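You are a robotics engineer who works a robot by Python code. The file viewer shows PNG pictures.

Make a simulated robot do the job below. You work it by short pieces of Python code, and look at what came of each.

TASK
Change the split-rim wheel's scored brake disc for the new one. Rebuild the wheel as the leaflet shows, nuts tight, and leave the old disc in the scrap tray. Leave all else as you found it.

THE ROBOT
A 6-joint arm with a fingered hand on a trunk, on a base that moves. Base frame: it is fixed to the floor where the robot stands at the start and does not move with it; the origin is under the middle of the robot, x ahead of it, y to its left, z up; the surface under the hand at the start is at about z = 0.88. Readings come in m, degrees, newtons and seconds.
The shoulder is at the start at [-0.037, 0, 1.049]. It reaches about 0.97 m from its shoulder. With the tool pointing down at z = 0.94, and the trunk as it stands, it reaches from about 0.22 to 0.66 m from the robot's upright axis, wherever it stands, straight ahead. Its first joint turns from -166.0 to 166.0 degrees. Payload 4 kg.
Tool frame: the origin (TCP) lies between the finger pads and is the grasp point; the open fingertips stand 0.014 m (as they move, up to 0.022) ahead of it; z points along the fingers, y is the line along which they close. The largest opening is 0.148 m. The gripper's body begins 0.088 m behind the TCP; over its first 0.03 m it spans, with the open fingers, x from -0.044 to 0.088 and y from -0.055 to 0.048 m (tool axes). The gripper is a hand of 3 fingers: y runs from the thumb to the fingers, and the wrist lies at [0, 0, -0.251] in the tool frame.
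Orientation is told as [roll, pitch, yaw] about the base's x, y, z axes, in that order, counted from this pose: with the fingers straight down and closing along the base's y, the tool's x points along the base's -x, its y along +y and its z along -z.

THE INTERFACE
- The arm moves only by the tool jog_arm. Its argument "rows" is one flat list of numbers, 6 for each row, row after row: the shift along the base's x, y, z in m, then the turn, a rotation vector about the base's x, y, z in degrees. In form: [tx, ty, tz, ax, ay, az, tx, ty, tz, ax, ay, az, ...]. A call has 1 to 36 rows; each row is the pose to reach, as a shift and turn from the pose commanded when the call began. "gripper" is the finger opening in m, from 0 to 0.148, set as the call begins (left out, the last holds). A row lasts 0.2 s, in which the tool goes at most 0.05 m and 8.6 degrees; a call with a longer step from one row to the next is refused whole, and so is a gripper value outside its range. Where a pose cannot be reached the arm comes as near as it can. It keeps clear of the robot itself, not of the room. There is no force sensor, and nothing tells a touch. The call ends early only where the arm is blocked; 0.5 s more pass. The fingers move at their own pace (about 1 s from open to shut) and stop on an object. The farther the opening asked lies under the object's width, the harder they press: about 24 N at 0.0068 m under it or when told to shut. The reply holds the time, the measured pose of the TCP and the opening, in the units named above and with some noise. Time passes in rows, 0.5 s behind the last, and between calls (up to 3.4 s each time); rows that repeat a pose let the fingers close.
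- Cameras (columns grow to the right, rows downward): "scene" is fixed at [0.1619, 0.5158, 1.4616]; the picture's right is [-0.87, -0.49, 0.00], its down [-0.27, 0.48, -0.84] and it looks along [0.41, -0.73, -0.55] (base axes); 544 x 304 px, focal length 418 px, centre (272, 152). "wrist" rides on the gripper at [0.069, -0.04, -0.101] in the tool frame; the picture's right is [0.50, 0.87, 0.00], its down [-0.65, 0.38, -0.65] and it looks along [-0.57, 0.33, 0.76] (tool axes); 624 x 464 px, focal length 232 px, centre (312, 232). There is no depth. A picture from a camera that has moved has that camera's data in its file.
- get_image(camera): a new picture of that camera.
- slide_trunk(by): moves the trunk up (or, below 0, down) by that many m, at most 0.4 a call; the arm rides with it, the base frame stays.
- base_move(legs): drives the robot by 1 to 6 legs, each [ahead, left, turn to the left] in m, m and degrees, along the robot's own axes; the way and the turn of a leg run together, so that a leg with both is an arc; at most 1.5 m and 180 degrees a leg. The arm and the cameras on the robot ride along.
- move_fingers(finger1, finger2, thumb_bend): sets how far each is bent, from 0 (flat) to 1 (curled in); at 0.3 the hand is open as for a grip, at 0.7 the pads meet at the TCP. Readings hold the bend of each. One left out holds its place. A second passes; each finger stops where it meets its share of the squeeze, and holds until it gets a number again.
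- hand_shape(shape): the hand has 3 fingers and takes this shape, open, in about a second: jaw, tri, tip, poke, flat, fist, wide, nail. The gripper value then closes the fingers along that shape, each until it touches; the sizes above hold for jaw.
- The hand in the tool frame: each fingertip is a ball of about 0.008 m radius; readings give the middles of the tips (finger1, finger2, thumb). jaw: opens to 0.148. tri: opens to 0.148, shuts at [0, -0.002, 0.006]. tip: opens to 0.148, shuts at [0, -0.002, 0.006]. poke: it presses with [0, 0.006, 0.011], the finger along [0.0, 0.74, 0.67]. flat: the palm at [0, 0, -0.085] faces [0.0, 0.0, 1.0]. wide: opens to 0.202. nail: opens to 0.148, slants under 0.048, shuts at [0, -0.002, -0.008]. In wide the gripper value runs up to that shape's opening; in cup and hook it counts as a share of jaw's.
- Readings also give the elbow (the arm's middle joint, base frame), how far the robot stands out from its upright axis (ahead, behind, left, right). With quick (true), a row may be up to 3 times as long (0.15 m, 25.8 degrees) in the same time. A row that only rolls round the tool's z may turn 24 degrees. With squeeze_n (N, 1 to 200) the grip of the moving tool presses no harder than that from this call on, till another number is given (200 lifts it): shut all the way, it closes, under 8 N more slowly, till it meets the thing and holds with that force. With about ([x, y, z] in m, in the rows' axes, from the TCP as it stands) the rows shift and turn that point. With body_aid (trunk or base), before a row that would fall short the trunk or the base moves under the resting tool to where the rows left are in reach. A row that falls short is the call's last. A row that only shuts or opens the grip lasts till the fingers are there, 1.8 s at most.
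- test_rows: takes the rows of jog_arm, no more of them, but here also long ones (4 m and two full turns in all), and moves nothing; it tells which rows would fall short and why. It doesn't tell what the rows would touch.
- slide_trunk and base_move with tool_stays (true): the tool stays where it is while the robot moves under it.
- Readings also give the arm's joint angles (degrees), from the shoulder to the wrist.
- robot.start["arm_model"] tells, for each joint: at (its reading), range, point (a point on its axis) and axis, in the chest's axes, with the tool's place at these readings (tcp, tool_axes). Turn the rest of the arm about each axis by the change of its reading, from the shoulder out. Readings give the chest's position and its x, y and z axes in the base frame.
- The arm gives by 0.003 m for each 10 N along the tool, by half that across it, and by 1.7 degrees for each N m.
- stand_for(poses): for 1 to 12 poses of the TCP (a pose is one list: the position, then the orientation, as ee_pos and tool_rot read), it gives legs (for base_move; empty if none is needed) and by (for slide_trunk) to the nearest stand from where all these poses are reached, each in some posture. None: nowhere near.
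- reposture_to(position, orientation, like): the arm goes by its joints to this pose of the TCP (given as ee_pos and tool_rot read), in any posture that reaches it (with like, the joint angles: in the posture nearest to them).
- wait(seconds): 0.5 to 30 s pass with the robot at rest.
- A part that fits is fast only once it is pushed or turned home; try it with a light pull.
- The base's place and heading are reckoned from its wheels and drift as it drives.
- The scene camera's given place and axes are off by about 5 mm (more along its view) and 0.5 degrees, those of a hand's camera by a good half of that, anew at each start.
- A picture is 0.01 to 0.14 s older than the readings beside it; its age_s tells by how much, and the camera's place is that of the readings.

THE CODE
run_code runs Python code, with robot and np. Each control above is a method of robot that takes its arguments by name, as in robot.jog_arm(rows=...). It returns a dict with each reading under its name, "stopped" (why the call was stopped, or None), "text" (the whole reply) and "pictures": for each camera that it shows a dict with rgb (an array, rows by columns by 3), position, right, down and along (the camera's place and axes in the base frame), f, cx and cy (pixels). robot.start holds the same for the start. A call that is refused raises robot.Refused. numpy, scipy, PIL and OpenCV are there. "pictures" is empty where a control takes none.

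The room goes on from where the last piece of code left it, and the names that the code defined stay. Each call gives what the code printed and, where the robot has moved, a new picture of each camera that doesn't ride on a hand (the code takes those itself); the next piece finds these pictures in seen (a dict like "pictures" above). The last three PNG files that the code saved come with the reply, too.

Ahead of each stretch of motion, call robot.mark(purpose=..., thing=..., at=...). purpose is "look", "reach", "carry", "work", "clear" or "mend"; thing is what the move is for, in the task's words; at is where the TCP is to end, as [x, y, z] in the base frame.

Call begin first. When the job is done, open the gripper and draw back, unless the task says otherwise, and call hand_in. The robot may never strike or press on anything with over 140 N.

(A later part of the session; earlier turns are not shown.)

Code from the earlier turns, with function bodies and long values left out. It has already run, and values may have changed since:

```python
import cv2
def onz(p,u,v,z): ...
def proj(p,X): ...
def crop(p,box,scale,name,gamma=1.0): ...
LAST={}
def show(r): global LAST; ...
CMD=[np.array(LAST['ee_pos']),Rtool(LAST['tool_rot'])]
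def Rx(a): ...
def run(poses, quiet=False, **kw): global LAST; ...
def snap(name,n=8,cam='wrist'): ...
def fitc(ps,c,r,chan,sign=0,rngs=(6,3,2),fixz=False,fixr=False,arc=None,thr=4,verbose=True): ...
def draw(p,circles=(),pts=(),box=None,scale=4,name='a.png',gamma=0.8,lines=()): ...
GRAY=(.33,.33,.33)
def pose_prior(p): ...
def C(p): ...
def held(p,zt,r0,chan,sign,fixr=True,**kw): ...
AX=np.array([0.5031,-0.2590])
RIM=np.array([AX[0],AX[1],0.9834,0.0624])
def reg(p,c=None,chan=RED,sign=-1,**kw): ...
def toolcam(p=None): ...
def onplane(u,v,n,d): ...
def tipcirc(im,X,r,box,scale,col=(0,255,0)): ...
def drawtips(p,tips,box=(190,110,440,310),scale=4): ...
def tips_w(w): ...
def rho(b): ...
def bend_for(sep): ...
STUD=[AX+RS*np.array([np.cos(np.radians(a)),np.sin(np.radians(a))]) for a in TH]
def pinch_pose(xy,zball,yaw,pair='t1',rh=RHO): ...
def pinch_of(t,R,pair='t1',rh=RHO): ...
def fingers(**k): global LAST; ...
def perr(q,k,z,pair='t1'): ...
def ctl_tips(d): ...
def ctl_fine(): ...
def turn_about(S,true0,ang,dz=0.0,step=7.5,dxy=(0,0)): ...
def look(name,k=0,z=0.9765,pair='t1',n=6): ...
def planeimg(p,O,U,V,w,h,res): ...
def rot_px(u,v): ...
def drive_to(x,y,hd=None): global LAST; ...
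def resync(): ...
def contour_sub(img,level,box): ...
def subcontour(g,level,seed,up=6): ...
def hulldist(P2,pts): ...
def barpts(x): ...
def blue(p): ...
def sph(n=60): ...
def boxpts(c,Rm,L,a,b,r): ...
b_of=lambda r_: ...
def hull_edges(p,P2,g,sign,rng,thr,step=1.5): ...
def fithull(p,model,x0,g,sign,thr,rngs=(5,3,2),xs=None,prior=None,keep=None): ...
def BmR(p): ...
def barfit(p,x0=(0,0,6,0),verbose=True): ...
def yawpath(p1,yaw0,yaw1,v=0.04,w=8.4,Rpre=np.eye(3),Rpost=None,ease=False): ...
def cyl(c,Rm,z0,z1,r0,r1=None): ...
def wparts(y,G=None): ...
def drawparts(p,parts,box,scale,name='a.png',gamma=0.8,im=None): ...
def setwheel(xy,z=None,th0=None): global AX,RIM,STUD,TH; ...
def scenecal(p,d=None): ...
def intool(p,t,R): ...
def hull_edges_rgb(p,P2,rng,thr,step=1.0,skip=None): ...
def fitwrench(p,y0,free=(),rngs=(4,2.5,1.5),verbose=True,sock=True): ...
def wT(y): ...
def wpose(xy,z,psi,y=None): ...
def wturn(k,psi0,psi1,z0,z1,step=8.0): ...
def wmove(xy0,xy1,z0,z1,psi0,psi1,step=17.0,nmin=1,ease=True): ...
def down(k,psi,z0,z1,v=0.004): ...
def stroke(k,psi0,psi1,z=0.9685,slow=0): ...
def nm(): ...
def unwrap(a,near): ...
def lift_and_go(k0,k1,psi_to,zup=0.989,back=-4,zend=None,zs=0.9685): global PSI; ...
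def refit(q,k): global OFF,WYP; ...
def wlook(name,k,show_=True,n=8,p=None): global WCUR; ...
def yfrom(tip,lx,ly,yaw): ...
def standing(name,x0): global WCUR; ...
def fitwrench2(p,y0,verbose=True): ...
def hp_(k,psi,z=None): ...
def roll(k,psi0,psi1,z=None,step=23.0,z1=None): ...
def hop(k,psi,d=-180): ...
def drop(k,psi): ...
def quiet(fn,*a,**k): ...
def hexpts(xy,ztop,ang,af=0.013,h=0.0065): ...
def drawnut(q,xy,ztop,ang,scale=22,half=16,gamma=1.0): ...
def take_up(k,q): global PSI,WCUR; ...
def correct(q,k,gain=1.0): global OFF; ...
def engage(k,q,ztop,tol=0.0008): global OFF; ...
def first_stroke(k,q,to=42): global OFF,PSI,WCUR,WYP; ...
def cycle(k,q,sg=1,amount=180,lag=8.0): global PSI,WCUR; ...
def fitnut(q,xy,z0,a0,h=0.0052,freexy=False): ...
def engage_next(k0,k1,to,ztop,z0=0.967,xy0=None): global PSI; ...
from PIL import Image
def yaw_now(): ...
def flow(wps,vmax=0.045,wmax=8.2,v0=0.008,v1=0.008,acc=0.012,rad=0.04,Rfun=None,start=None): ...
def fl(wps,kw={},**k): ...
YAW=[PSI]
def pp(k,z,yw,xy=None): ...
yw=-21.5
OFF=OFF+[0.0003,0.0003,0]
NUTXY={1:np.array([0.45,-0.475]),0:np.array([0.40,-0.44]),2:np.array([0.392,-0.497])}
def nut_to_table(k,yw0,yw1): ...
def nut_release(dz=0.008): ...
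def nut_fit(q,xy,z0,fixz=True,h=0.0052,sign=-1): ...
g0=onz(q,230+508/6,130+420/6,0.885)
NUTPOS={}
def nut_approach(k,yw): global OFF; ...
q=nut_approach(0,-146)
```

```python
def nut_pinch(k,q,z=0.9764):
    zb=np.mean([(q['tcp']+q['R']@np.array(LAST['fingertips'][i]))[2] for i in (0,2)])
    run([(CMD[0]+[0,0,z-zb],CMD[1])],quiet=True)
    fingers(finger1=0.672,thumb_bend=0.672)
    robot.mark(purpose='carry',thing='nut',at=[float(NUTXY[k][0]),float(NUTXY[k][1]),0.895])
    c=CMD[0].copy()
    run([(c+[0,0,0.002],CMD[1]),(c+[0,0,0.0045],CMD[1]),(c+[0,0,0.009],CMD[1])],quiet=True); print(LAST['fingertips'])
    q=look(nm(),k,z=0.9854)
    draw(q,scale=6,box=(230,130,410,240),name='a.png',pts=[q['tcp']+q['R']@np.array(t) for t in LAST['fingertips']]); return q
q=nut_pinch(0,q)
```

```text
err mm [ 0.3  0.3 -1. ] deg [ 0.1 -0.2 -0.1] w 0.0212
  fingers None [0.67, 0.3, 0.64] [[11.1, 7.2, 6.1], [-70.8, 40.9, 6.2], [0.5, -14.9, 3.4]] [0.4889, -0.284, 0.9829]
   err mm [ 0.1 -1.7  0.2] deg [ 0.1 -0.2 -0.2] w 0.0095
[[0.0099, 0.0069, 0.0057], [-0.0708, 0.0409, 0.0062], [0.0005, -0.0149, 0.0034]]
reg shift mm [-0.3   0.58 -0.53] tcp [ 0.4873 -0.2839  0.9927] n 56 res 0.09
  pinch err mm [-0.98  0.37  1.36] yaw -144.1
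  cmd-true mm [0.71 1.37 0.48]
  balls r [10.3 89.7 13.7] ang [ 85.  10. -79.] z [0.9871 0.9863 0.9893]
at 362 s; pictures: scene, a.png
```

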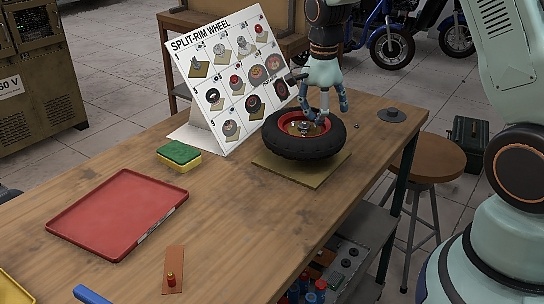

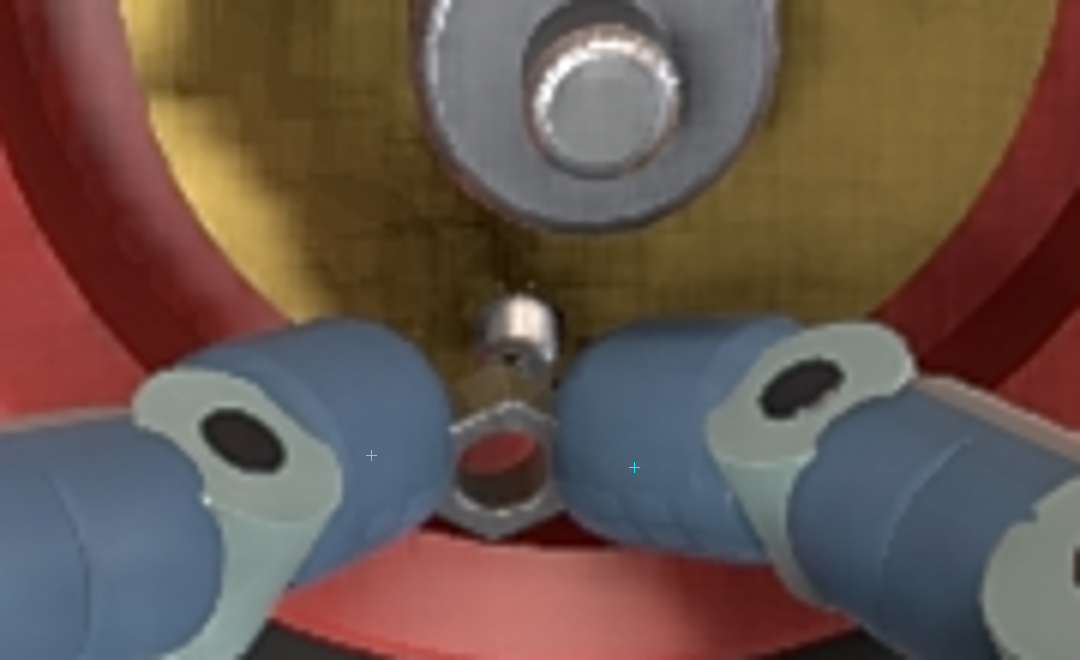

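```python
q=nut_to_table(0,YAW[0],-190)
im1=draw(q,scale=6,box=(230,150,410,240),name=None)
dz=q['tcp'][2]-0.8947; print(dz)
q=nut_release(dz)
im2=draw(q,scale=6,box=(230,150,410,240),name=None)
Image.fromarray(np.vstack([im1,im2])).save('a.png')
```

```text
err mm [-0.2  1.8  0.7] deg [-0.1 -0.1  0.1] w 0.0094
   rows 12 t 365.3 pos [0.3935, -0.4405, 0.9032] rot [0.1, 0.1, 170.1] bend [0.68, 0.3, 0.64] q7 44.6
[ 0.39259644 -0.44114151  0.90284284] [[0.0099, 0.0069, 0.0057], [-0.0708, 0.0409, 0.0062], [0.0005, -0.0149, 0.0034]]
0.008142839432728533
   err mm [0.7 1.2 0.5] deg [-0.  -0.1  0.1] w 0.0094
[[0.0099, 0.0069, 0.0057], [-0.0708, 0.0409, 0.0062], [0.0005, -0.0149, 0.0034]] [0.3944, -0.4411, 0.8949]
  fingers None [0.63, 0.3, 0.63] [[18.5, 10.6, 5.4], [-70.8, 40.9, 6.2], [0.3, -19.9, 4.9]] [0.3945, -0.4411, 0.8949]
at 367 s; pictures: scene, a.png
```

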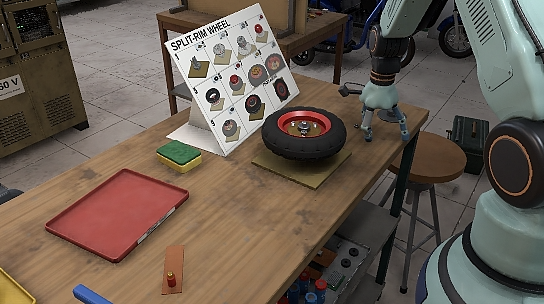

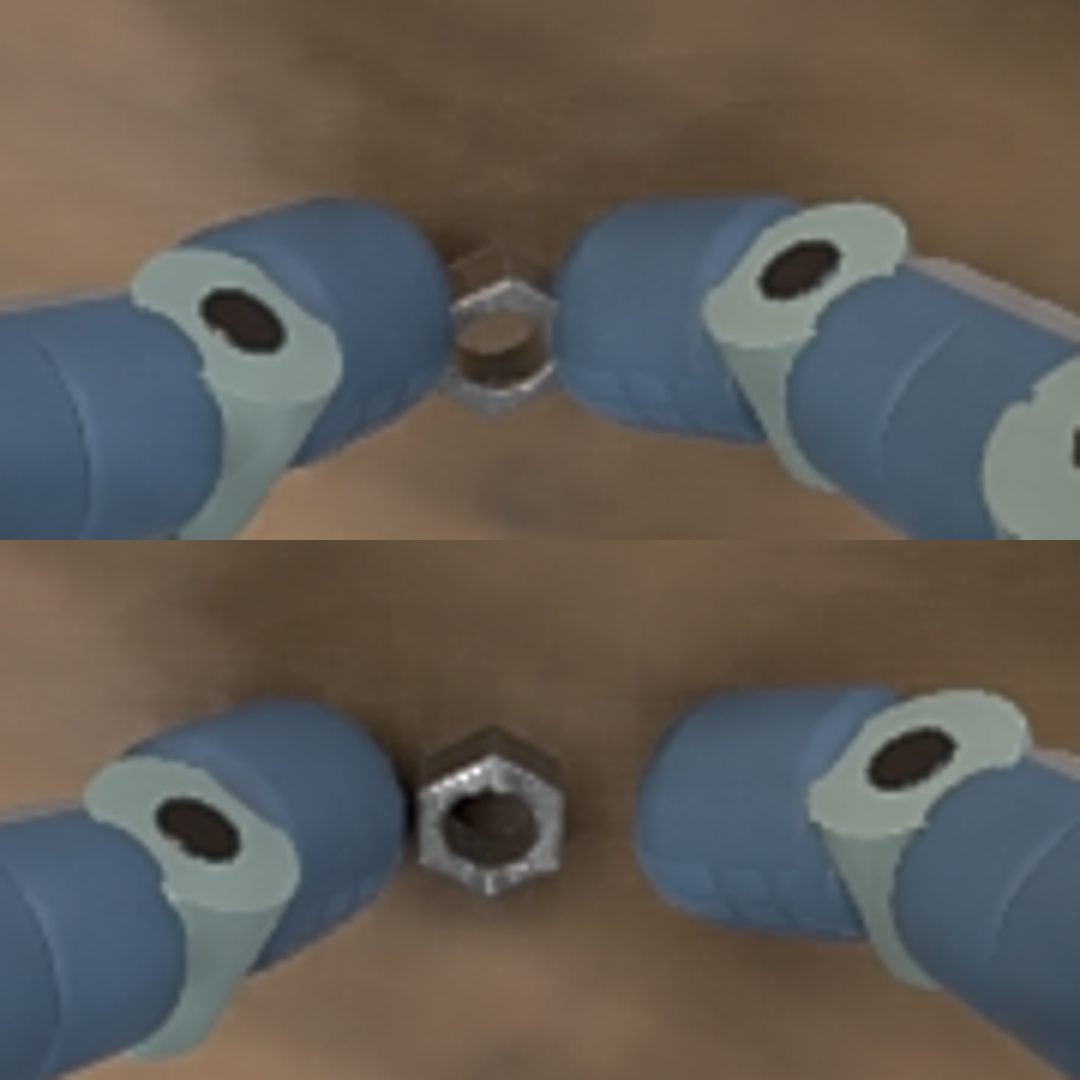

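```python
g0=onz(q,230+492/6,150+285/6,0.885); NUTPOS[0]=nut_fit(q,g0[:2],0.885)
k=2
q=nut_approach(2,-268)
draw(q,scale=6,box=(230,130,410,240),name='a.png',pts=[q['tcp']+q['R']@np.array(t) for t in LAST['fingertips']]);
```

```text
nut xy [ 0.4016 -0.4373] z 0.8850 corner 18.4 af 13.0 51 0.1
   err mm [0.8 1.7 0.2] deg [-0.1 -0.1 -0.2] w 0.0214
   rows 11 t 369.7 pos [0.492, -0.2177, 1.0092] rot [-0.1, 0.1, 91.8] bend [0.63, 0.3, 0.62] q7 155.8
reg shift mm [ 0.52  0.57 -0.08] tcp [ 0.4916 -0.2177  1.0092] n 57 res 0.1
  pinch err mm [0.1  0.86 1.25] yaw 91.8
  cmd-true mm [-0.4  -1.72 -0.23]
  balls r [18.  90.3 18.1] ang [103.   6. -88.] z [1.0039 1.0028 1.0037]
  nut xy [ 0.4953 -0.2247] z 0.9770 corner 0.1 af 12.7 45 0.1
   err mm [ 1.4 -0.6 -1.3] deg [-0.1 -0.1  0.3] w 0.0214
reg shift mm [-0.58  1.61 -0.08] tcp [ 0.4917 -0.2192  0.9839] n 57 res 0.07
  pinch err mm [ 0.13 -0.68 -1.03] yaw 91.9
  cmd-true mm [-0.15 -0.85  0.92]
  balls r [19.  89.  17.4] ang [107.   7. -92.] z [0.9786 0.9775 0.9784]
at 371 s; pictures: scene, a.png
```

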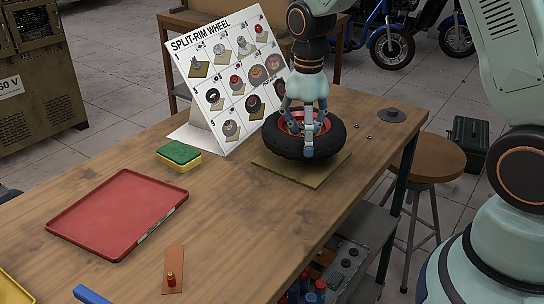

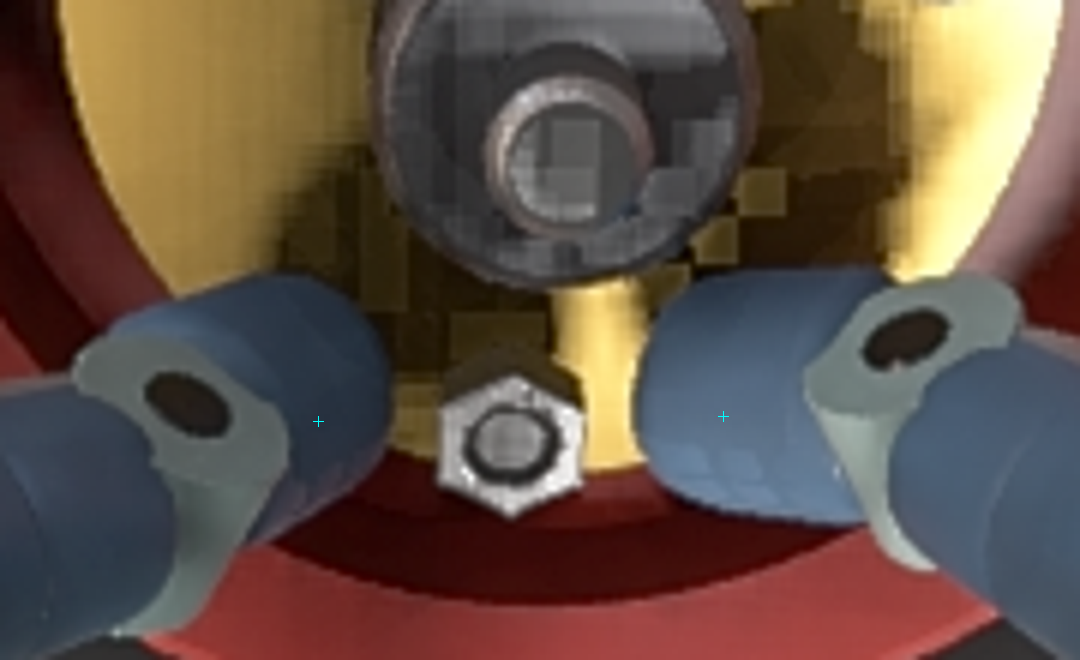

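```python
run([(CMD[0]+[-0.0005,0.001,-0.0019],CMD[1])],quiet=True)
fingers(finger1=0.672,thumb_bend=0.672)
robot.mark(purpose='carry',thing='nut',at=[float(NUTXY[2][0]),float(NUTXY[2][1]),0.895])
c=CMD[0].copy()
run([(c+[0,0,0.002],CMD[1]),(c+[0,0,0.0045],CMD[1]),(c+[0,0,0.009],CMD[1])],quiet=True); print(LAST['fingertips'])
q=look(nm(),k,z=0.9854)
draw(q,scale=6,box=(230,130,410,240),name='a.png',pts=[q['tcp']+q['R']@np.array(t) for t in LAST['fingertips']]);
```

```text
err mm [ 0.9 -0.2  0.6] deg [-0.1 -0.1  0.3] w 0.0214
  fingers None [0.66, 0.3, 0.67] [[11.8, 7.7, 6.3], [-70.8, 40.9, 6.2], [0.1, -13.0, 6.5]] [0.4931, -0.219, 0.9829]
   err mm [ 0.5 -0.   1.2] deg [-0.1 -0.1  0.3] w 0.0096
[[0.0126, 0.0099, 0.0053], [-0.0708, 0.0409, 0.0062], [-0.0004, -0.0116, 0.0051]]
reg shift mm [-0.6   1.41 -0.13] tcp [ 0.4903 -0.2179  0.9925] n 54 res 0.09
  pinch err mm [-1.24  0.67  1.15] yaw 91.9
  cmd-true mm [ 0.71 -1.21 -0.57]
  balls r [15.9 90.9 10.2] ang [ 85.   7. -62.] z [0.9872 0.9861 0.9874]
at 373 s; pictures: scene, a.png
```

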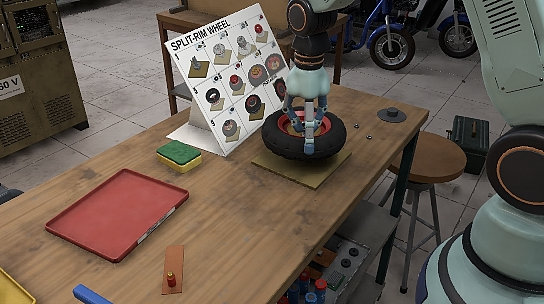

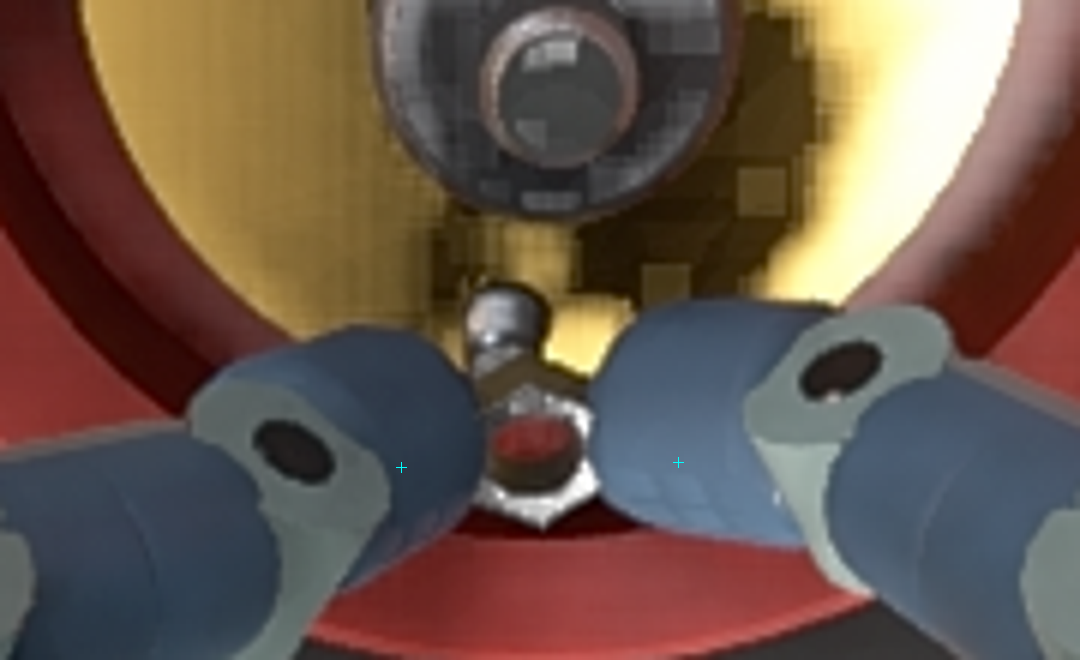

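```python
q=nut_to_table(2,YAW[0],-200)
im1=draw(q,scale=6,box=(230,150,410,240),name=None)
dz=q['tcp'][2]-0.8947; print(dz)
q=nut_release(dz)
im2=draw(q,scale=6,box=(230,150,410,240),name=None)
Image.fromarray(np.vstack([im1,im2])).save('a.png')
draw(q,scale=2,name='b.png')
ps=snap(nm(),8,'scene'); crop(ps,(235,85,375,200),9,'c.png',gamma=0.55)
```

```text
err mm [-0.2  1.3  1.3] deg [-0.  -0.1 -0. ] w 0.0096
   rows 15 t 376.9 pos [0.3852, -0.4969, 0.9038] rot [0.0, 0.1, 160.0] bend [0.66, 0.3, 0.67] q7 51.1
[ 0.38546758 -0.49812935  0.90308651] [[0.0126, 0.0099, 0.0053], [-0.0708, 0.0409, 0.0062], [-0.0004, -0.0116, 0.0051]]
0.008386507623754591
   err mm [-0.3  1.3  0.7] deg [-0.2 -0.2 -0. ] w 0.0109
[[0.0126, 0.0099, 0.0053], [-0.0708, 0.0409, 0.0062], [0.0003, -0.0125, 0.0064]] [0.3851, -0.4969, 0.8948]
  fingers None [0.64, 0.3, 0.63] [[15.6, 9.8, 6.4], [-70.8, 40.9, 6.2], [0.4, -20.6, 5.8]] [0.3868, -0.4978, 0.8967]
at 379 s; pictures: scene, a.png, b.png, c.png
```

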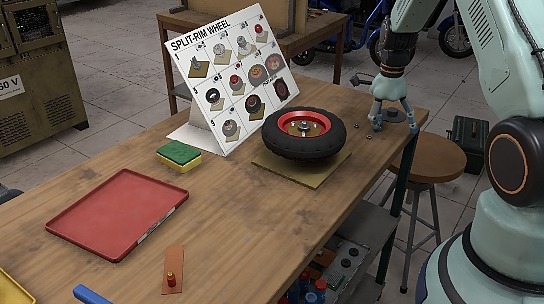

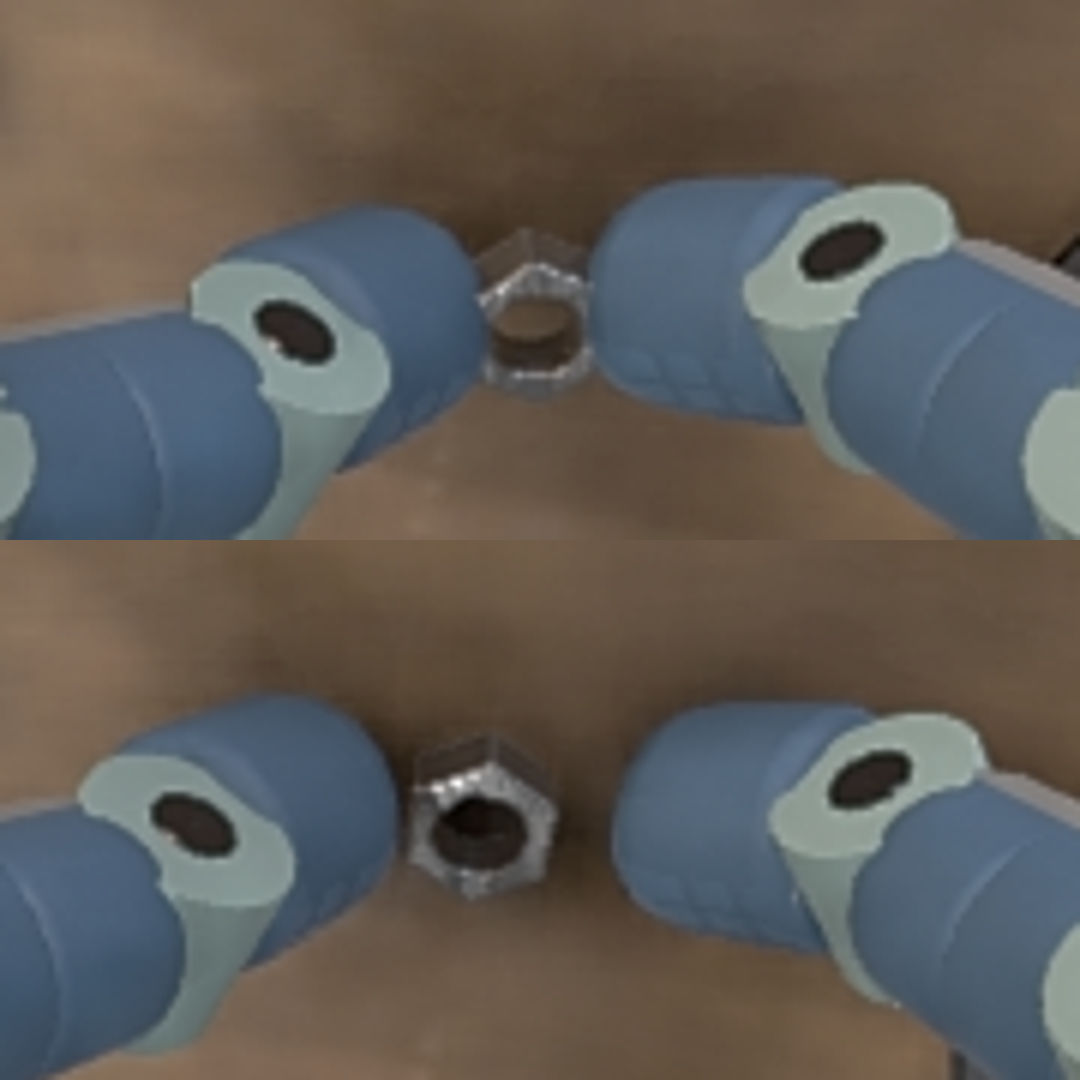

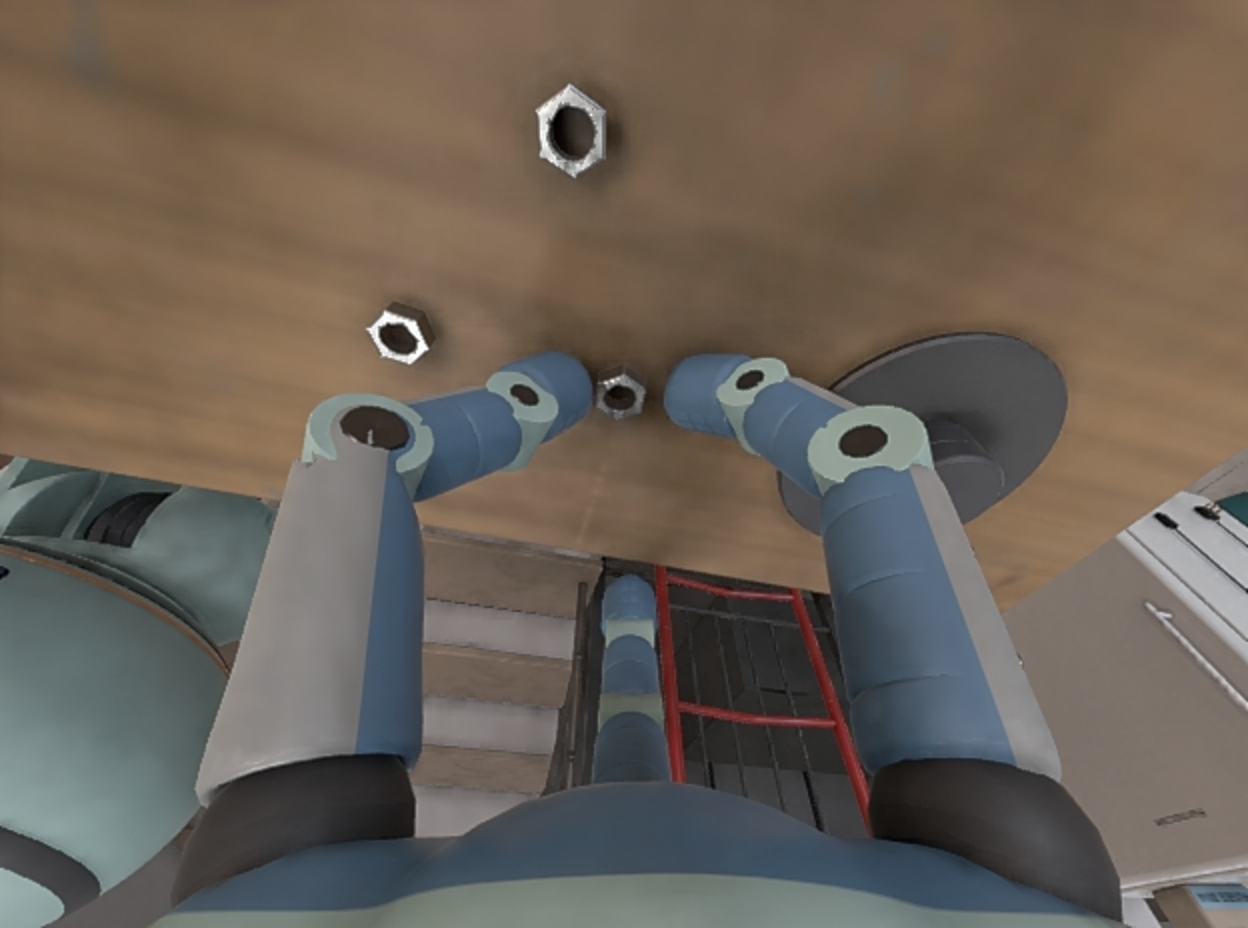

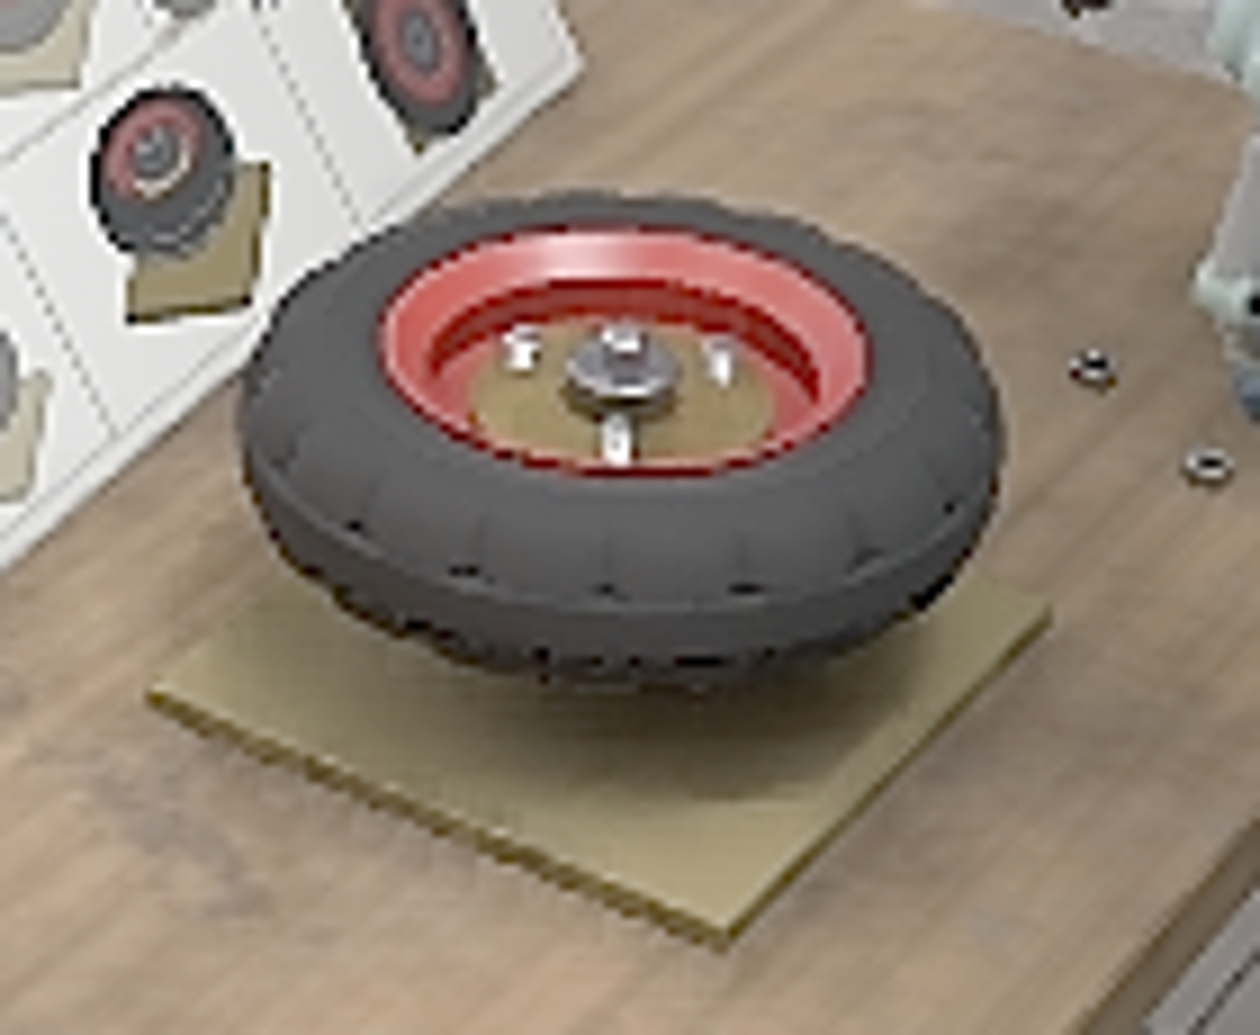

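```python
g0=onz(q,230+484/6,150+288/6,0.885); NUTPOS[2]=nut_fit(q,g0[:2],0.885)
for uv in ((571/2,131/2),(398/2,338/2)): nut_fit(q,onz(q,*uv,0.885)[:2],0.885)
sc=scenecal(ps)
im=draw(sc,circles=[np.r_[AX,0.968,0.102],np.r_[AX,0.954,0.102],RIM],box=(235,85,375,200),scale=9,gamma=0.55,name='c.png')
robot.mark(purpose='reach',thing='tyre',at=[float(AX[0]),float(AX[1]),0.947])
c=CMD[0].copy(); OFF=np.array([-0.0005,-0.0008,0.001]); t=np.r_[AX,1.01]+OFF
fl([(c+[0,0,0.03],-200,0.02),(np.r_[c[:2]+0.15*(t-c)[:2],1.04],-203),(np.r_[t[:2],1.045],-210),(t,-210)],rad=0.04)
r=robot.hand_shape(shape='wide'); show(r); print(r['fingertips'])
p=snap(nm(),8); q=reg(p)
draw(q,scale=2,name='a.png',gamma=0.6,circles=[np.r_[AX,0.968,0.102]],pts=[q['tcp']+q['R']@np.array(t) for t in LAST['fingertips']]);
ps=snap(nm(),8,'scene'); crop(ps,(225,30,385,190),7,'b.png',gamma=0.7)
```

```text
nut xy [ 0.3936 -0.4948] z 0.8850 corner 1.8 af 12.9 47 0.1
  nut xy [ 0.4512 -0.4753] z 0.8850 corner 9.7 af 12.7 84 0.21
  nut xy [ 0.4009 -0.4366] z 0.8850 corner 19.2 af 12.5 57 0.11
   err mm [ 0.3 -0.4  1.5] deg [-0.3  0.1  0.2] w 0.0216
   rows 12 t 381.8 pos [0.5084, -0.2536, 1.0125] rot [0.3, 0.0, 150.2] bend [0.63, 0.3, 0.63] q7 94.2
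t 382.7 stopped None pos [0.5083, -0.2538, 1.0129] rot [0.2, 0.0, 150.2] w 0.1673 bend [0.07, 0.05, 0.32]
   q [24.2, 21.9, 0.0, 105.0, 2.9, 47.8, 94.1] base [0.0755, -0.0615, 0.4] trunk [-0.299, 0.018] out [0.539, 0.26, 0.352, 0.302]
[[0.093, 0.0529, -0.0104], [-0.0948, 0.055, -0.0119], [0.0006, -0.1035, -0.0081]]
reg shift mm [-0.32  0.53 -0.76] tcp [ 0.5079 -0.2539  1.0123] n 90 res 0.1
at 383 s; pictures: scene, c.png, a.png, b.png
```

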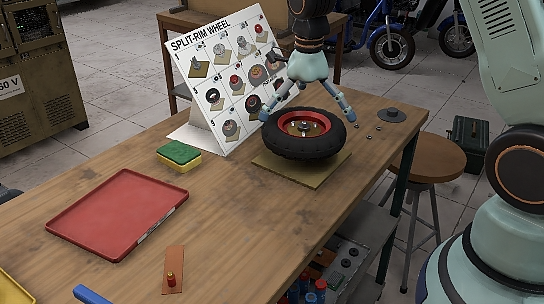

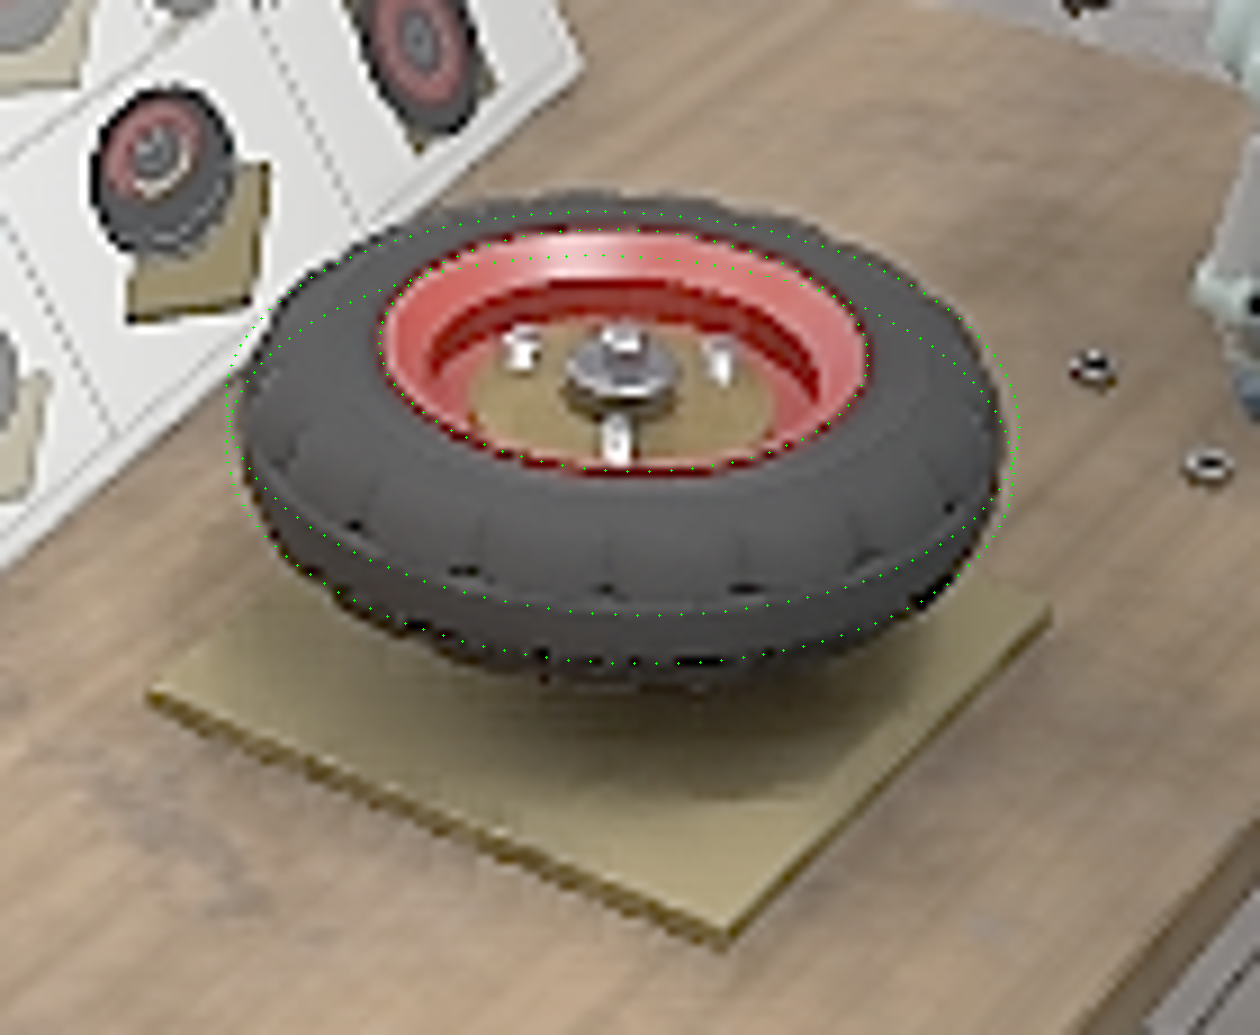

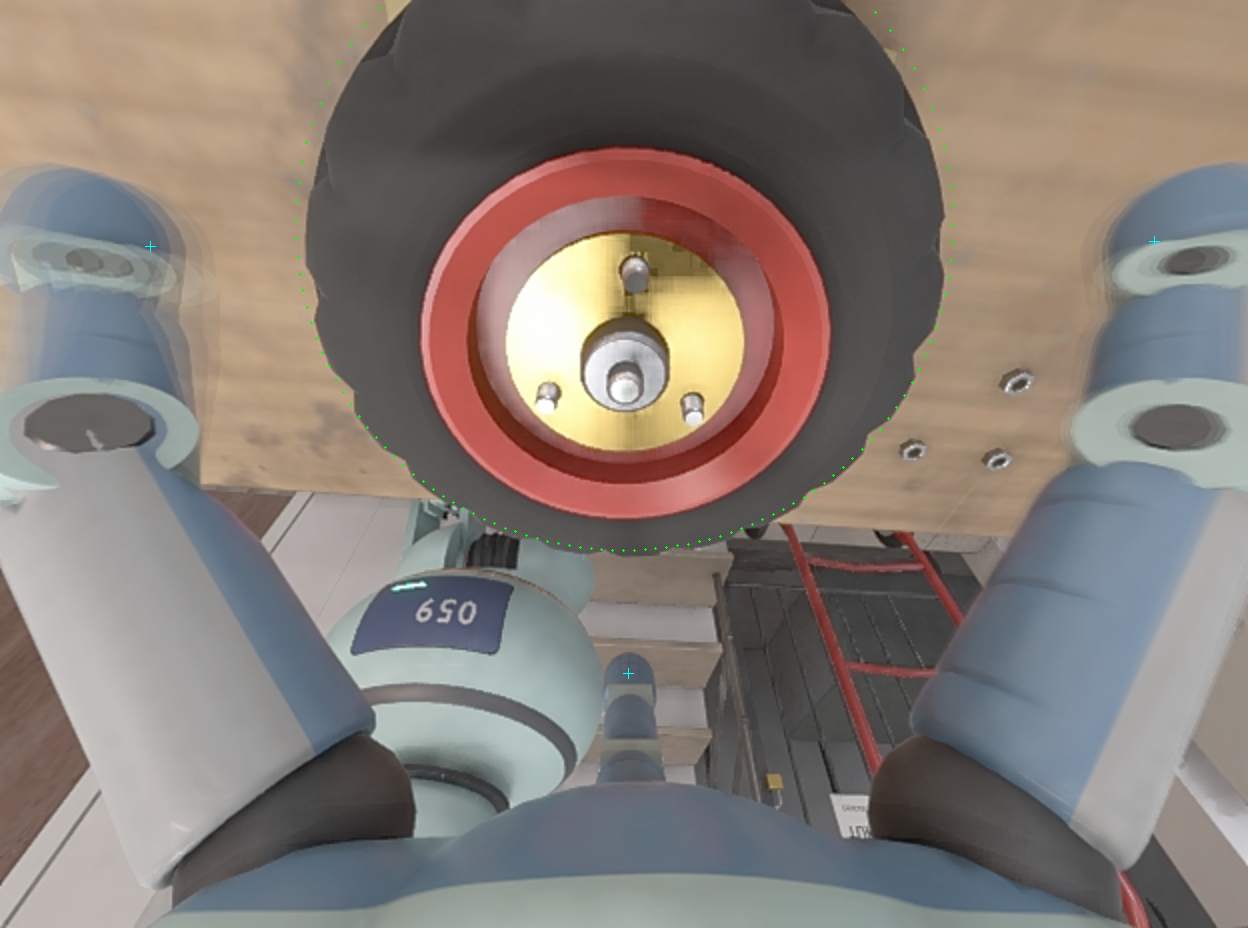

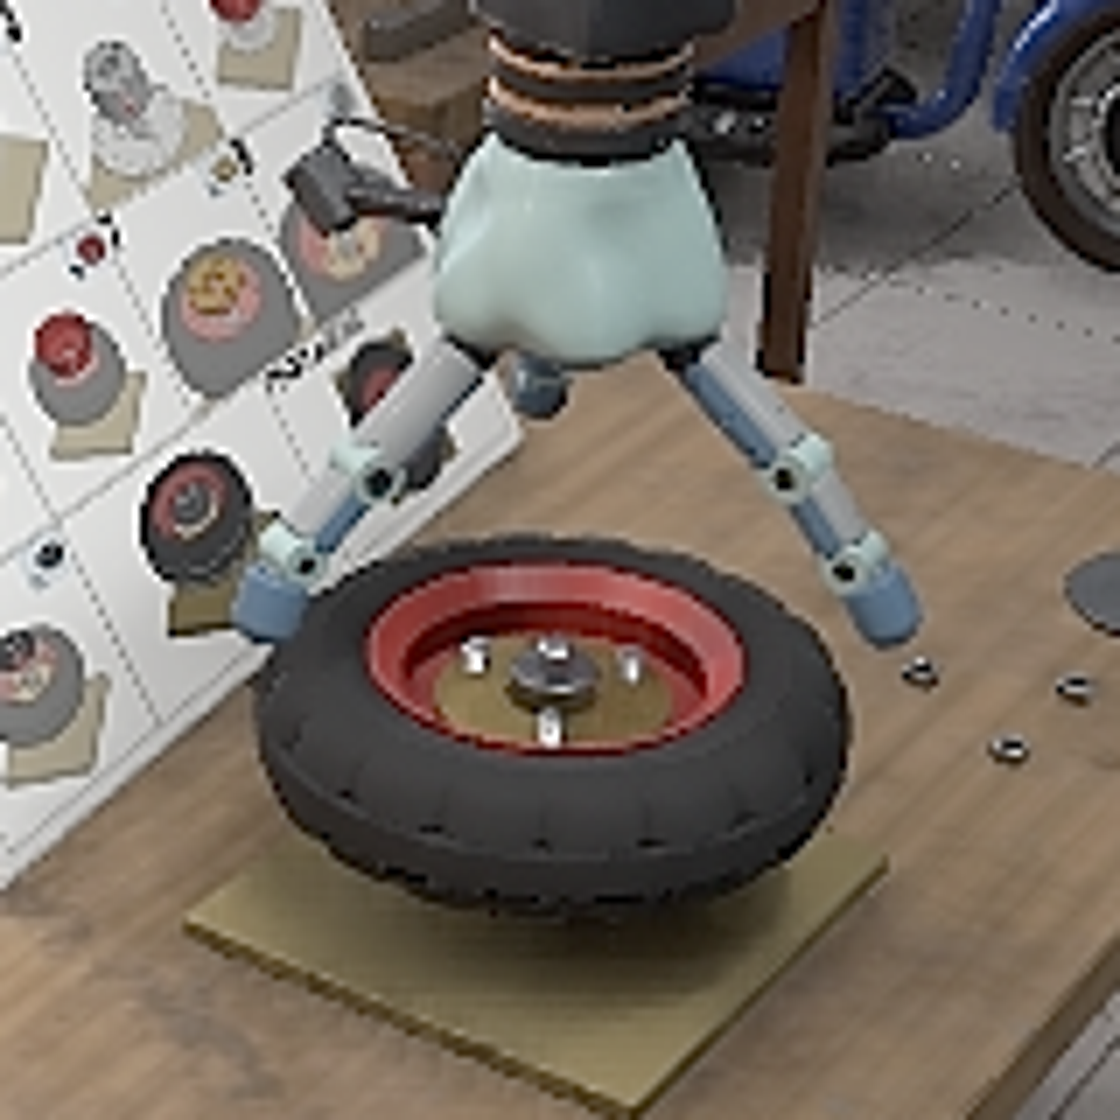

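```python
ps=snap(nm(),10,'scene'); sc=scenecal(ps); r=robot.get_image(camera='wrist'); print(r['fingertips'],r['bend'],r['gripper_width']); LAST=r
p=snap(nm(),8); q=reg(p)
# rectified side view of the plane of finger2 (y = tcp y)
def side(cam,o,e,r0,r1,z0,z1,res,gamma=0.7):
    rs=np.arange(r0,r1,res); zs=np.arange(z1,z0,-res); Z,Rr=np.meshgrid(zs,rs,indexing='ij')
    P=np.array(o)[None,None,:]*[1,1,0]+Rr[...,None]*np.array(e)+Z[...,None]*np.array([0,0,1.])
    uv=proj(cam,P).astype(np.float32); a=(255*(cam['rgb']/255.)**gamma).astype(np.uint8)
    im=cv2.remap(a,uv[...,0]-0.5,uv[...,1]-0.5,cv2.INTER_CUBIC).copy()
    for g in np.arange(np.ceil(r0/0.01)*0.01,r1,0.01):
        for h in np.arange(np.ceil(z0/0.01)*0.01,z1,0.01): cv2.circle(im,(int((g-r0)/res),int((z1-h)/res)),1,(0,255,255),-1)
        cv2.putText(im,'%d'%round(g*1000),(int((g-r0)/res)-10,12),0,0.4,(0,255,255),1)
    for h in np.arange(np.ceil(z0/0.01)*0.01,z1,0.01): cv2.putText(im,'%d'%round(h*1000),(0,int((z1-h)/res)+4),0,0.4,(0,255,255),1)
    return im
im=side(sc,q['tcp'],[-1,0,0],0.0,0.135,0.93,1.14,0.0002)
Image.fromarray(im).save('b.png')
for z in (0.955,0.96,0.965,0.97):
    x,_=fitc([q],np.r_[AX,z],0.098,GRAY,1,fixz=True,rngs=(8,4,2),arc=(-110,110))
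```

```text
Traceback (most recent call last):
  File "code119", line 1, in <module>
    ps=snap(nm(),10,'scene'); sc=scenecal(ps); r=robot.get_image(camera='wrist'); print(r['fingertips'],r['bend'],r['gripper_width']); LAST=r
                                                                                        ~^^^^^^^^^^^^^^
KeyError: 'fingertips'
at 383 s; pictures: none, as the robot has not moved
```

```python
p=snap(nm(),8); q=reg(p)
def side(cam,o,e,r0,r1,z0,z1,res,gamma=0.7):
    rs=np.arange(r0,r1,res); zs=np.arange(z1,z0,-res); Z,Rr=np.meshgrid(zs,rs,indexing='ij')
    P=np.array(o)[None,None,:]*[1,1,0]+Rr[...,None]*np.array(e)+Z[...,None]*np.array([0,0,1.])
    uv=proj(cam,P).astype(np.float32); a=(255*(cam['rgb']/255.)**gamma).astype(np.uint8)
    im=cv2.remap(a,uv[...,0]-0.5,uv[...,1]-0.5,cv2.INTER_CUBIC).copy()
    for g in np.arange(np.ceil(r0/0.01)*0.01,r1,0.01):
        for h in np.arange(np.ceil(z0/0.01)*0.01,z1,0.01): cv2.circle(im,(int((g-r0)/res),int((z1-h)/res)),1,(0,255,255),-1)
        cv2.putText(im,'%d'%round(g*1000),(int((g-r0)/res)-10,12),0,0.4,(0,255,255),1)
    for h in np.arange(np.ceil(z0/0.01)*0.01,z1,0.01): cv2.putText(im,'%d'%round(h*1000),(0,int((z1-h)/res)+4),0,0.4,(0,255,255),1)
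    return im
im=side(sc,q['tcp'],[-1,0,0],0.0,0.135,0.99,1.14,0.0002)
e1=q['R']@np.array([0.866,0.5,0]); e3=q['R']@np.array([0,-1,0.])
im2=side(q,q['tcp'],e1,0.0,0.135,0.99,1.14,0.0002)
Image.fromarray(np.hstack([im,im2])).save('b.png')
for z in (0.955,0.96,0.965,0.97):
    x,_=fitc([q],np.r_[AX,z],0.098,GRAY,1,fixz=True,rngs=(8,4,2),arc=(-110,110))
```

```text
reg shift mm [-0.33  0.52 -0.77] tcp [ 0.5079 -0.2539  1.0123] n 90 res 0.11
Traceback (most recent call last):
  File "code120", line 17, in <module>
    x,_=fitc([q],np.r_[AX,z],0.098,GRAY,1,fixz=True,rngs=(8,4,2),arc=(-110,110))
        ~~~~^^^^^^^^^^^^^^^^^^^^^^^^^^^^^^^^^^^^^^^^^^^^^^^^^^^^^^^^^^^^^^^^^^^^
  File "code13", line 32, in fitc
    s=least_squares(f,x[free],loss='cauchy',f_scale=0.4,x_scale=1e-3); x[free]=s.x
  File "code13", line 31, in f
    return np.concatenate([cres(p,e,xx[:3],xx[3]) for p,e in zip(ps,E) if len(e)])
           ~~~~~~~~~~~~~~^^^^^^^^^^^^^^^^^^^^^^^^^^^^^^^^^^^^^^^^^^^^^^^^^^^^^^^^^
ValueError: need at least one array to concatenate
at 383 s; pictures: b.png
```

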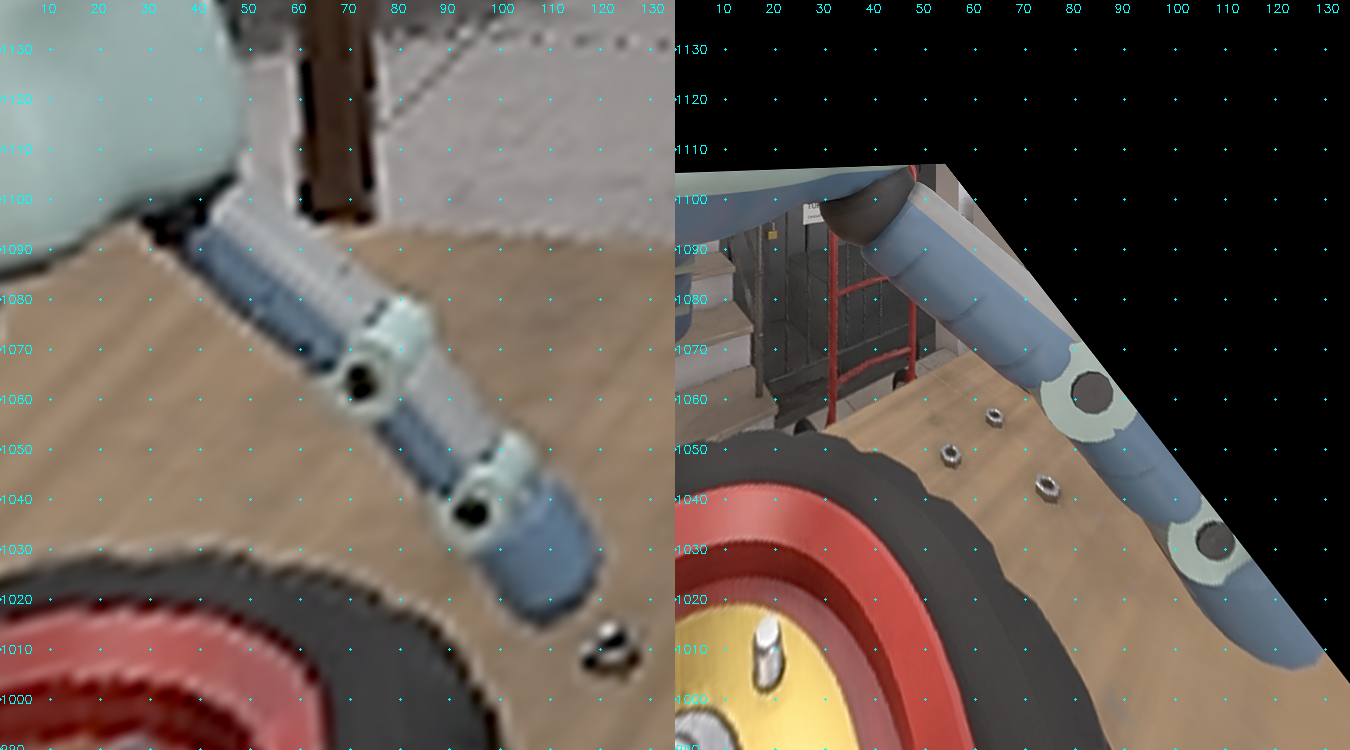

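```python
OFF=(CMD[0]-q['tcp'])*[0.7,0.7,0]+[0,0,0.0005]; print(OFF)
fl([(np.r_[AX,0.975]+OFF,-210,0.015),(np.r_[AX,0.955]+OFF,-210,0.006)],v0=0.006,v1=0.003)
print(LAST['fingertips'],LAST['gripper_width'])
p=snap(nm(),8); q=reg(p)
draw(q,scale=2,name='a.png',gamma=0.5,pts=[q['tcp']+q['R']@np.array(t) for t in LAST['fingertips']]);
ps=snap(nm(),8,'scene'); crop(ps,(235,60,375,190),8,'b.png',gamma=0.6)
```

```text
[0.00016633 0.00050614 0.0005    ]
   err mm [ 0.1  1.  -0.6] deg [-0.3  0.1  0.2] w 0.2012
   rows 7 t 384.7 pos [0.5089, -0.2509, 0.9549] rot [0.3, 0.0, 150.2] bend [0.04, 0.05, 0.0] q7 94.2
[[0.0958, 0.0557, -0.0114], [-0.0948, 0.055, -0.0119], [-0.0003, -0.1094, -0.0144]] 0.2012
reg shift mm [-0.08  0.94 -0.32] tcp [ 0.5085 -0.2509  0.9551] n 90 res 0.24
at 385 s; pictures: scene, a.png, b.png
```

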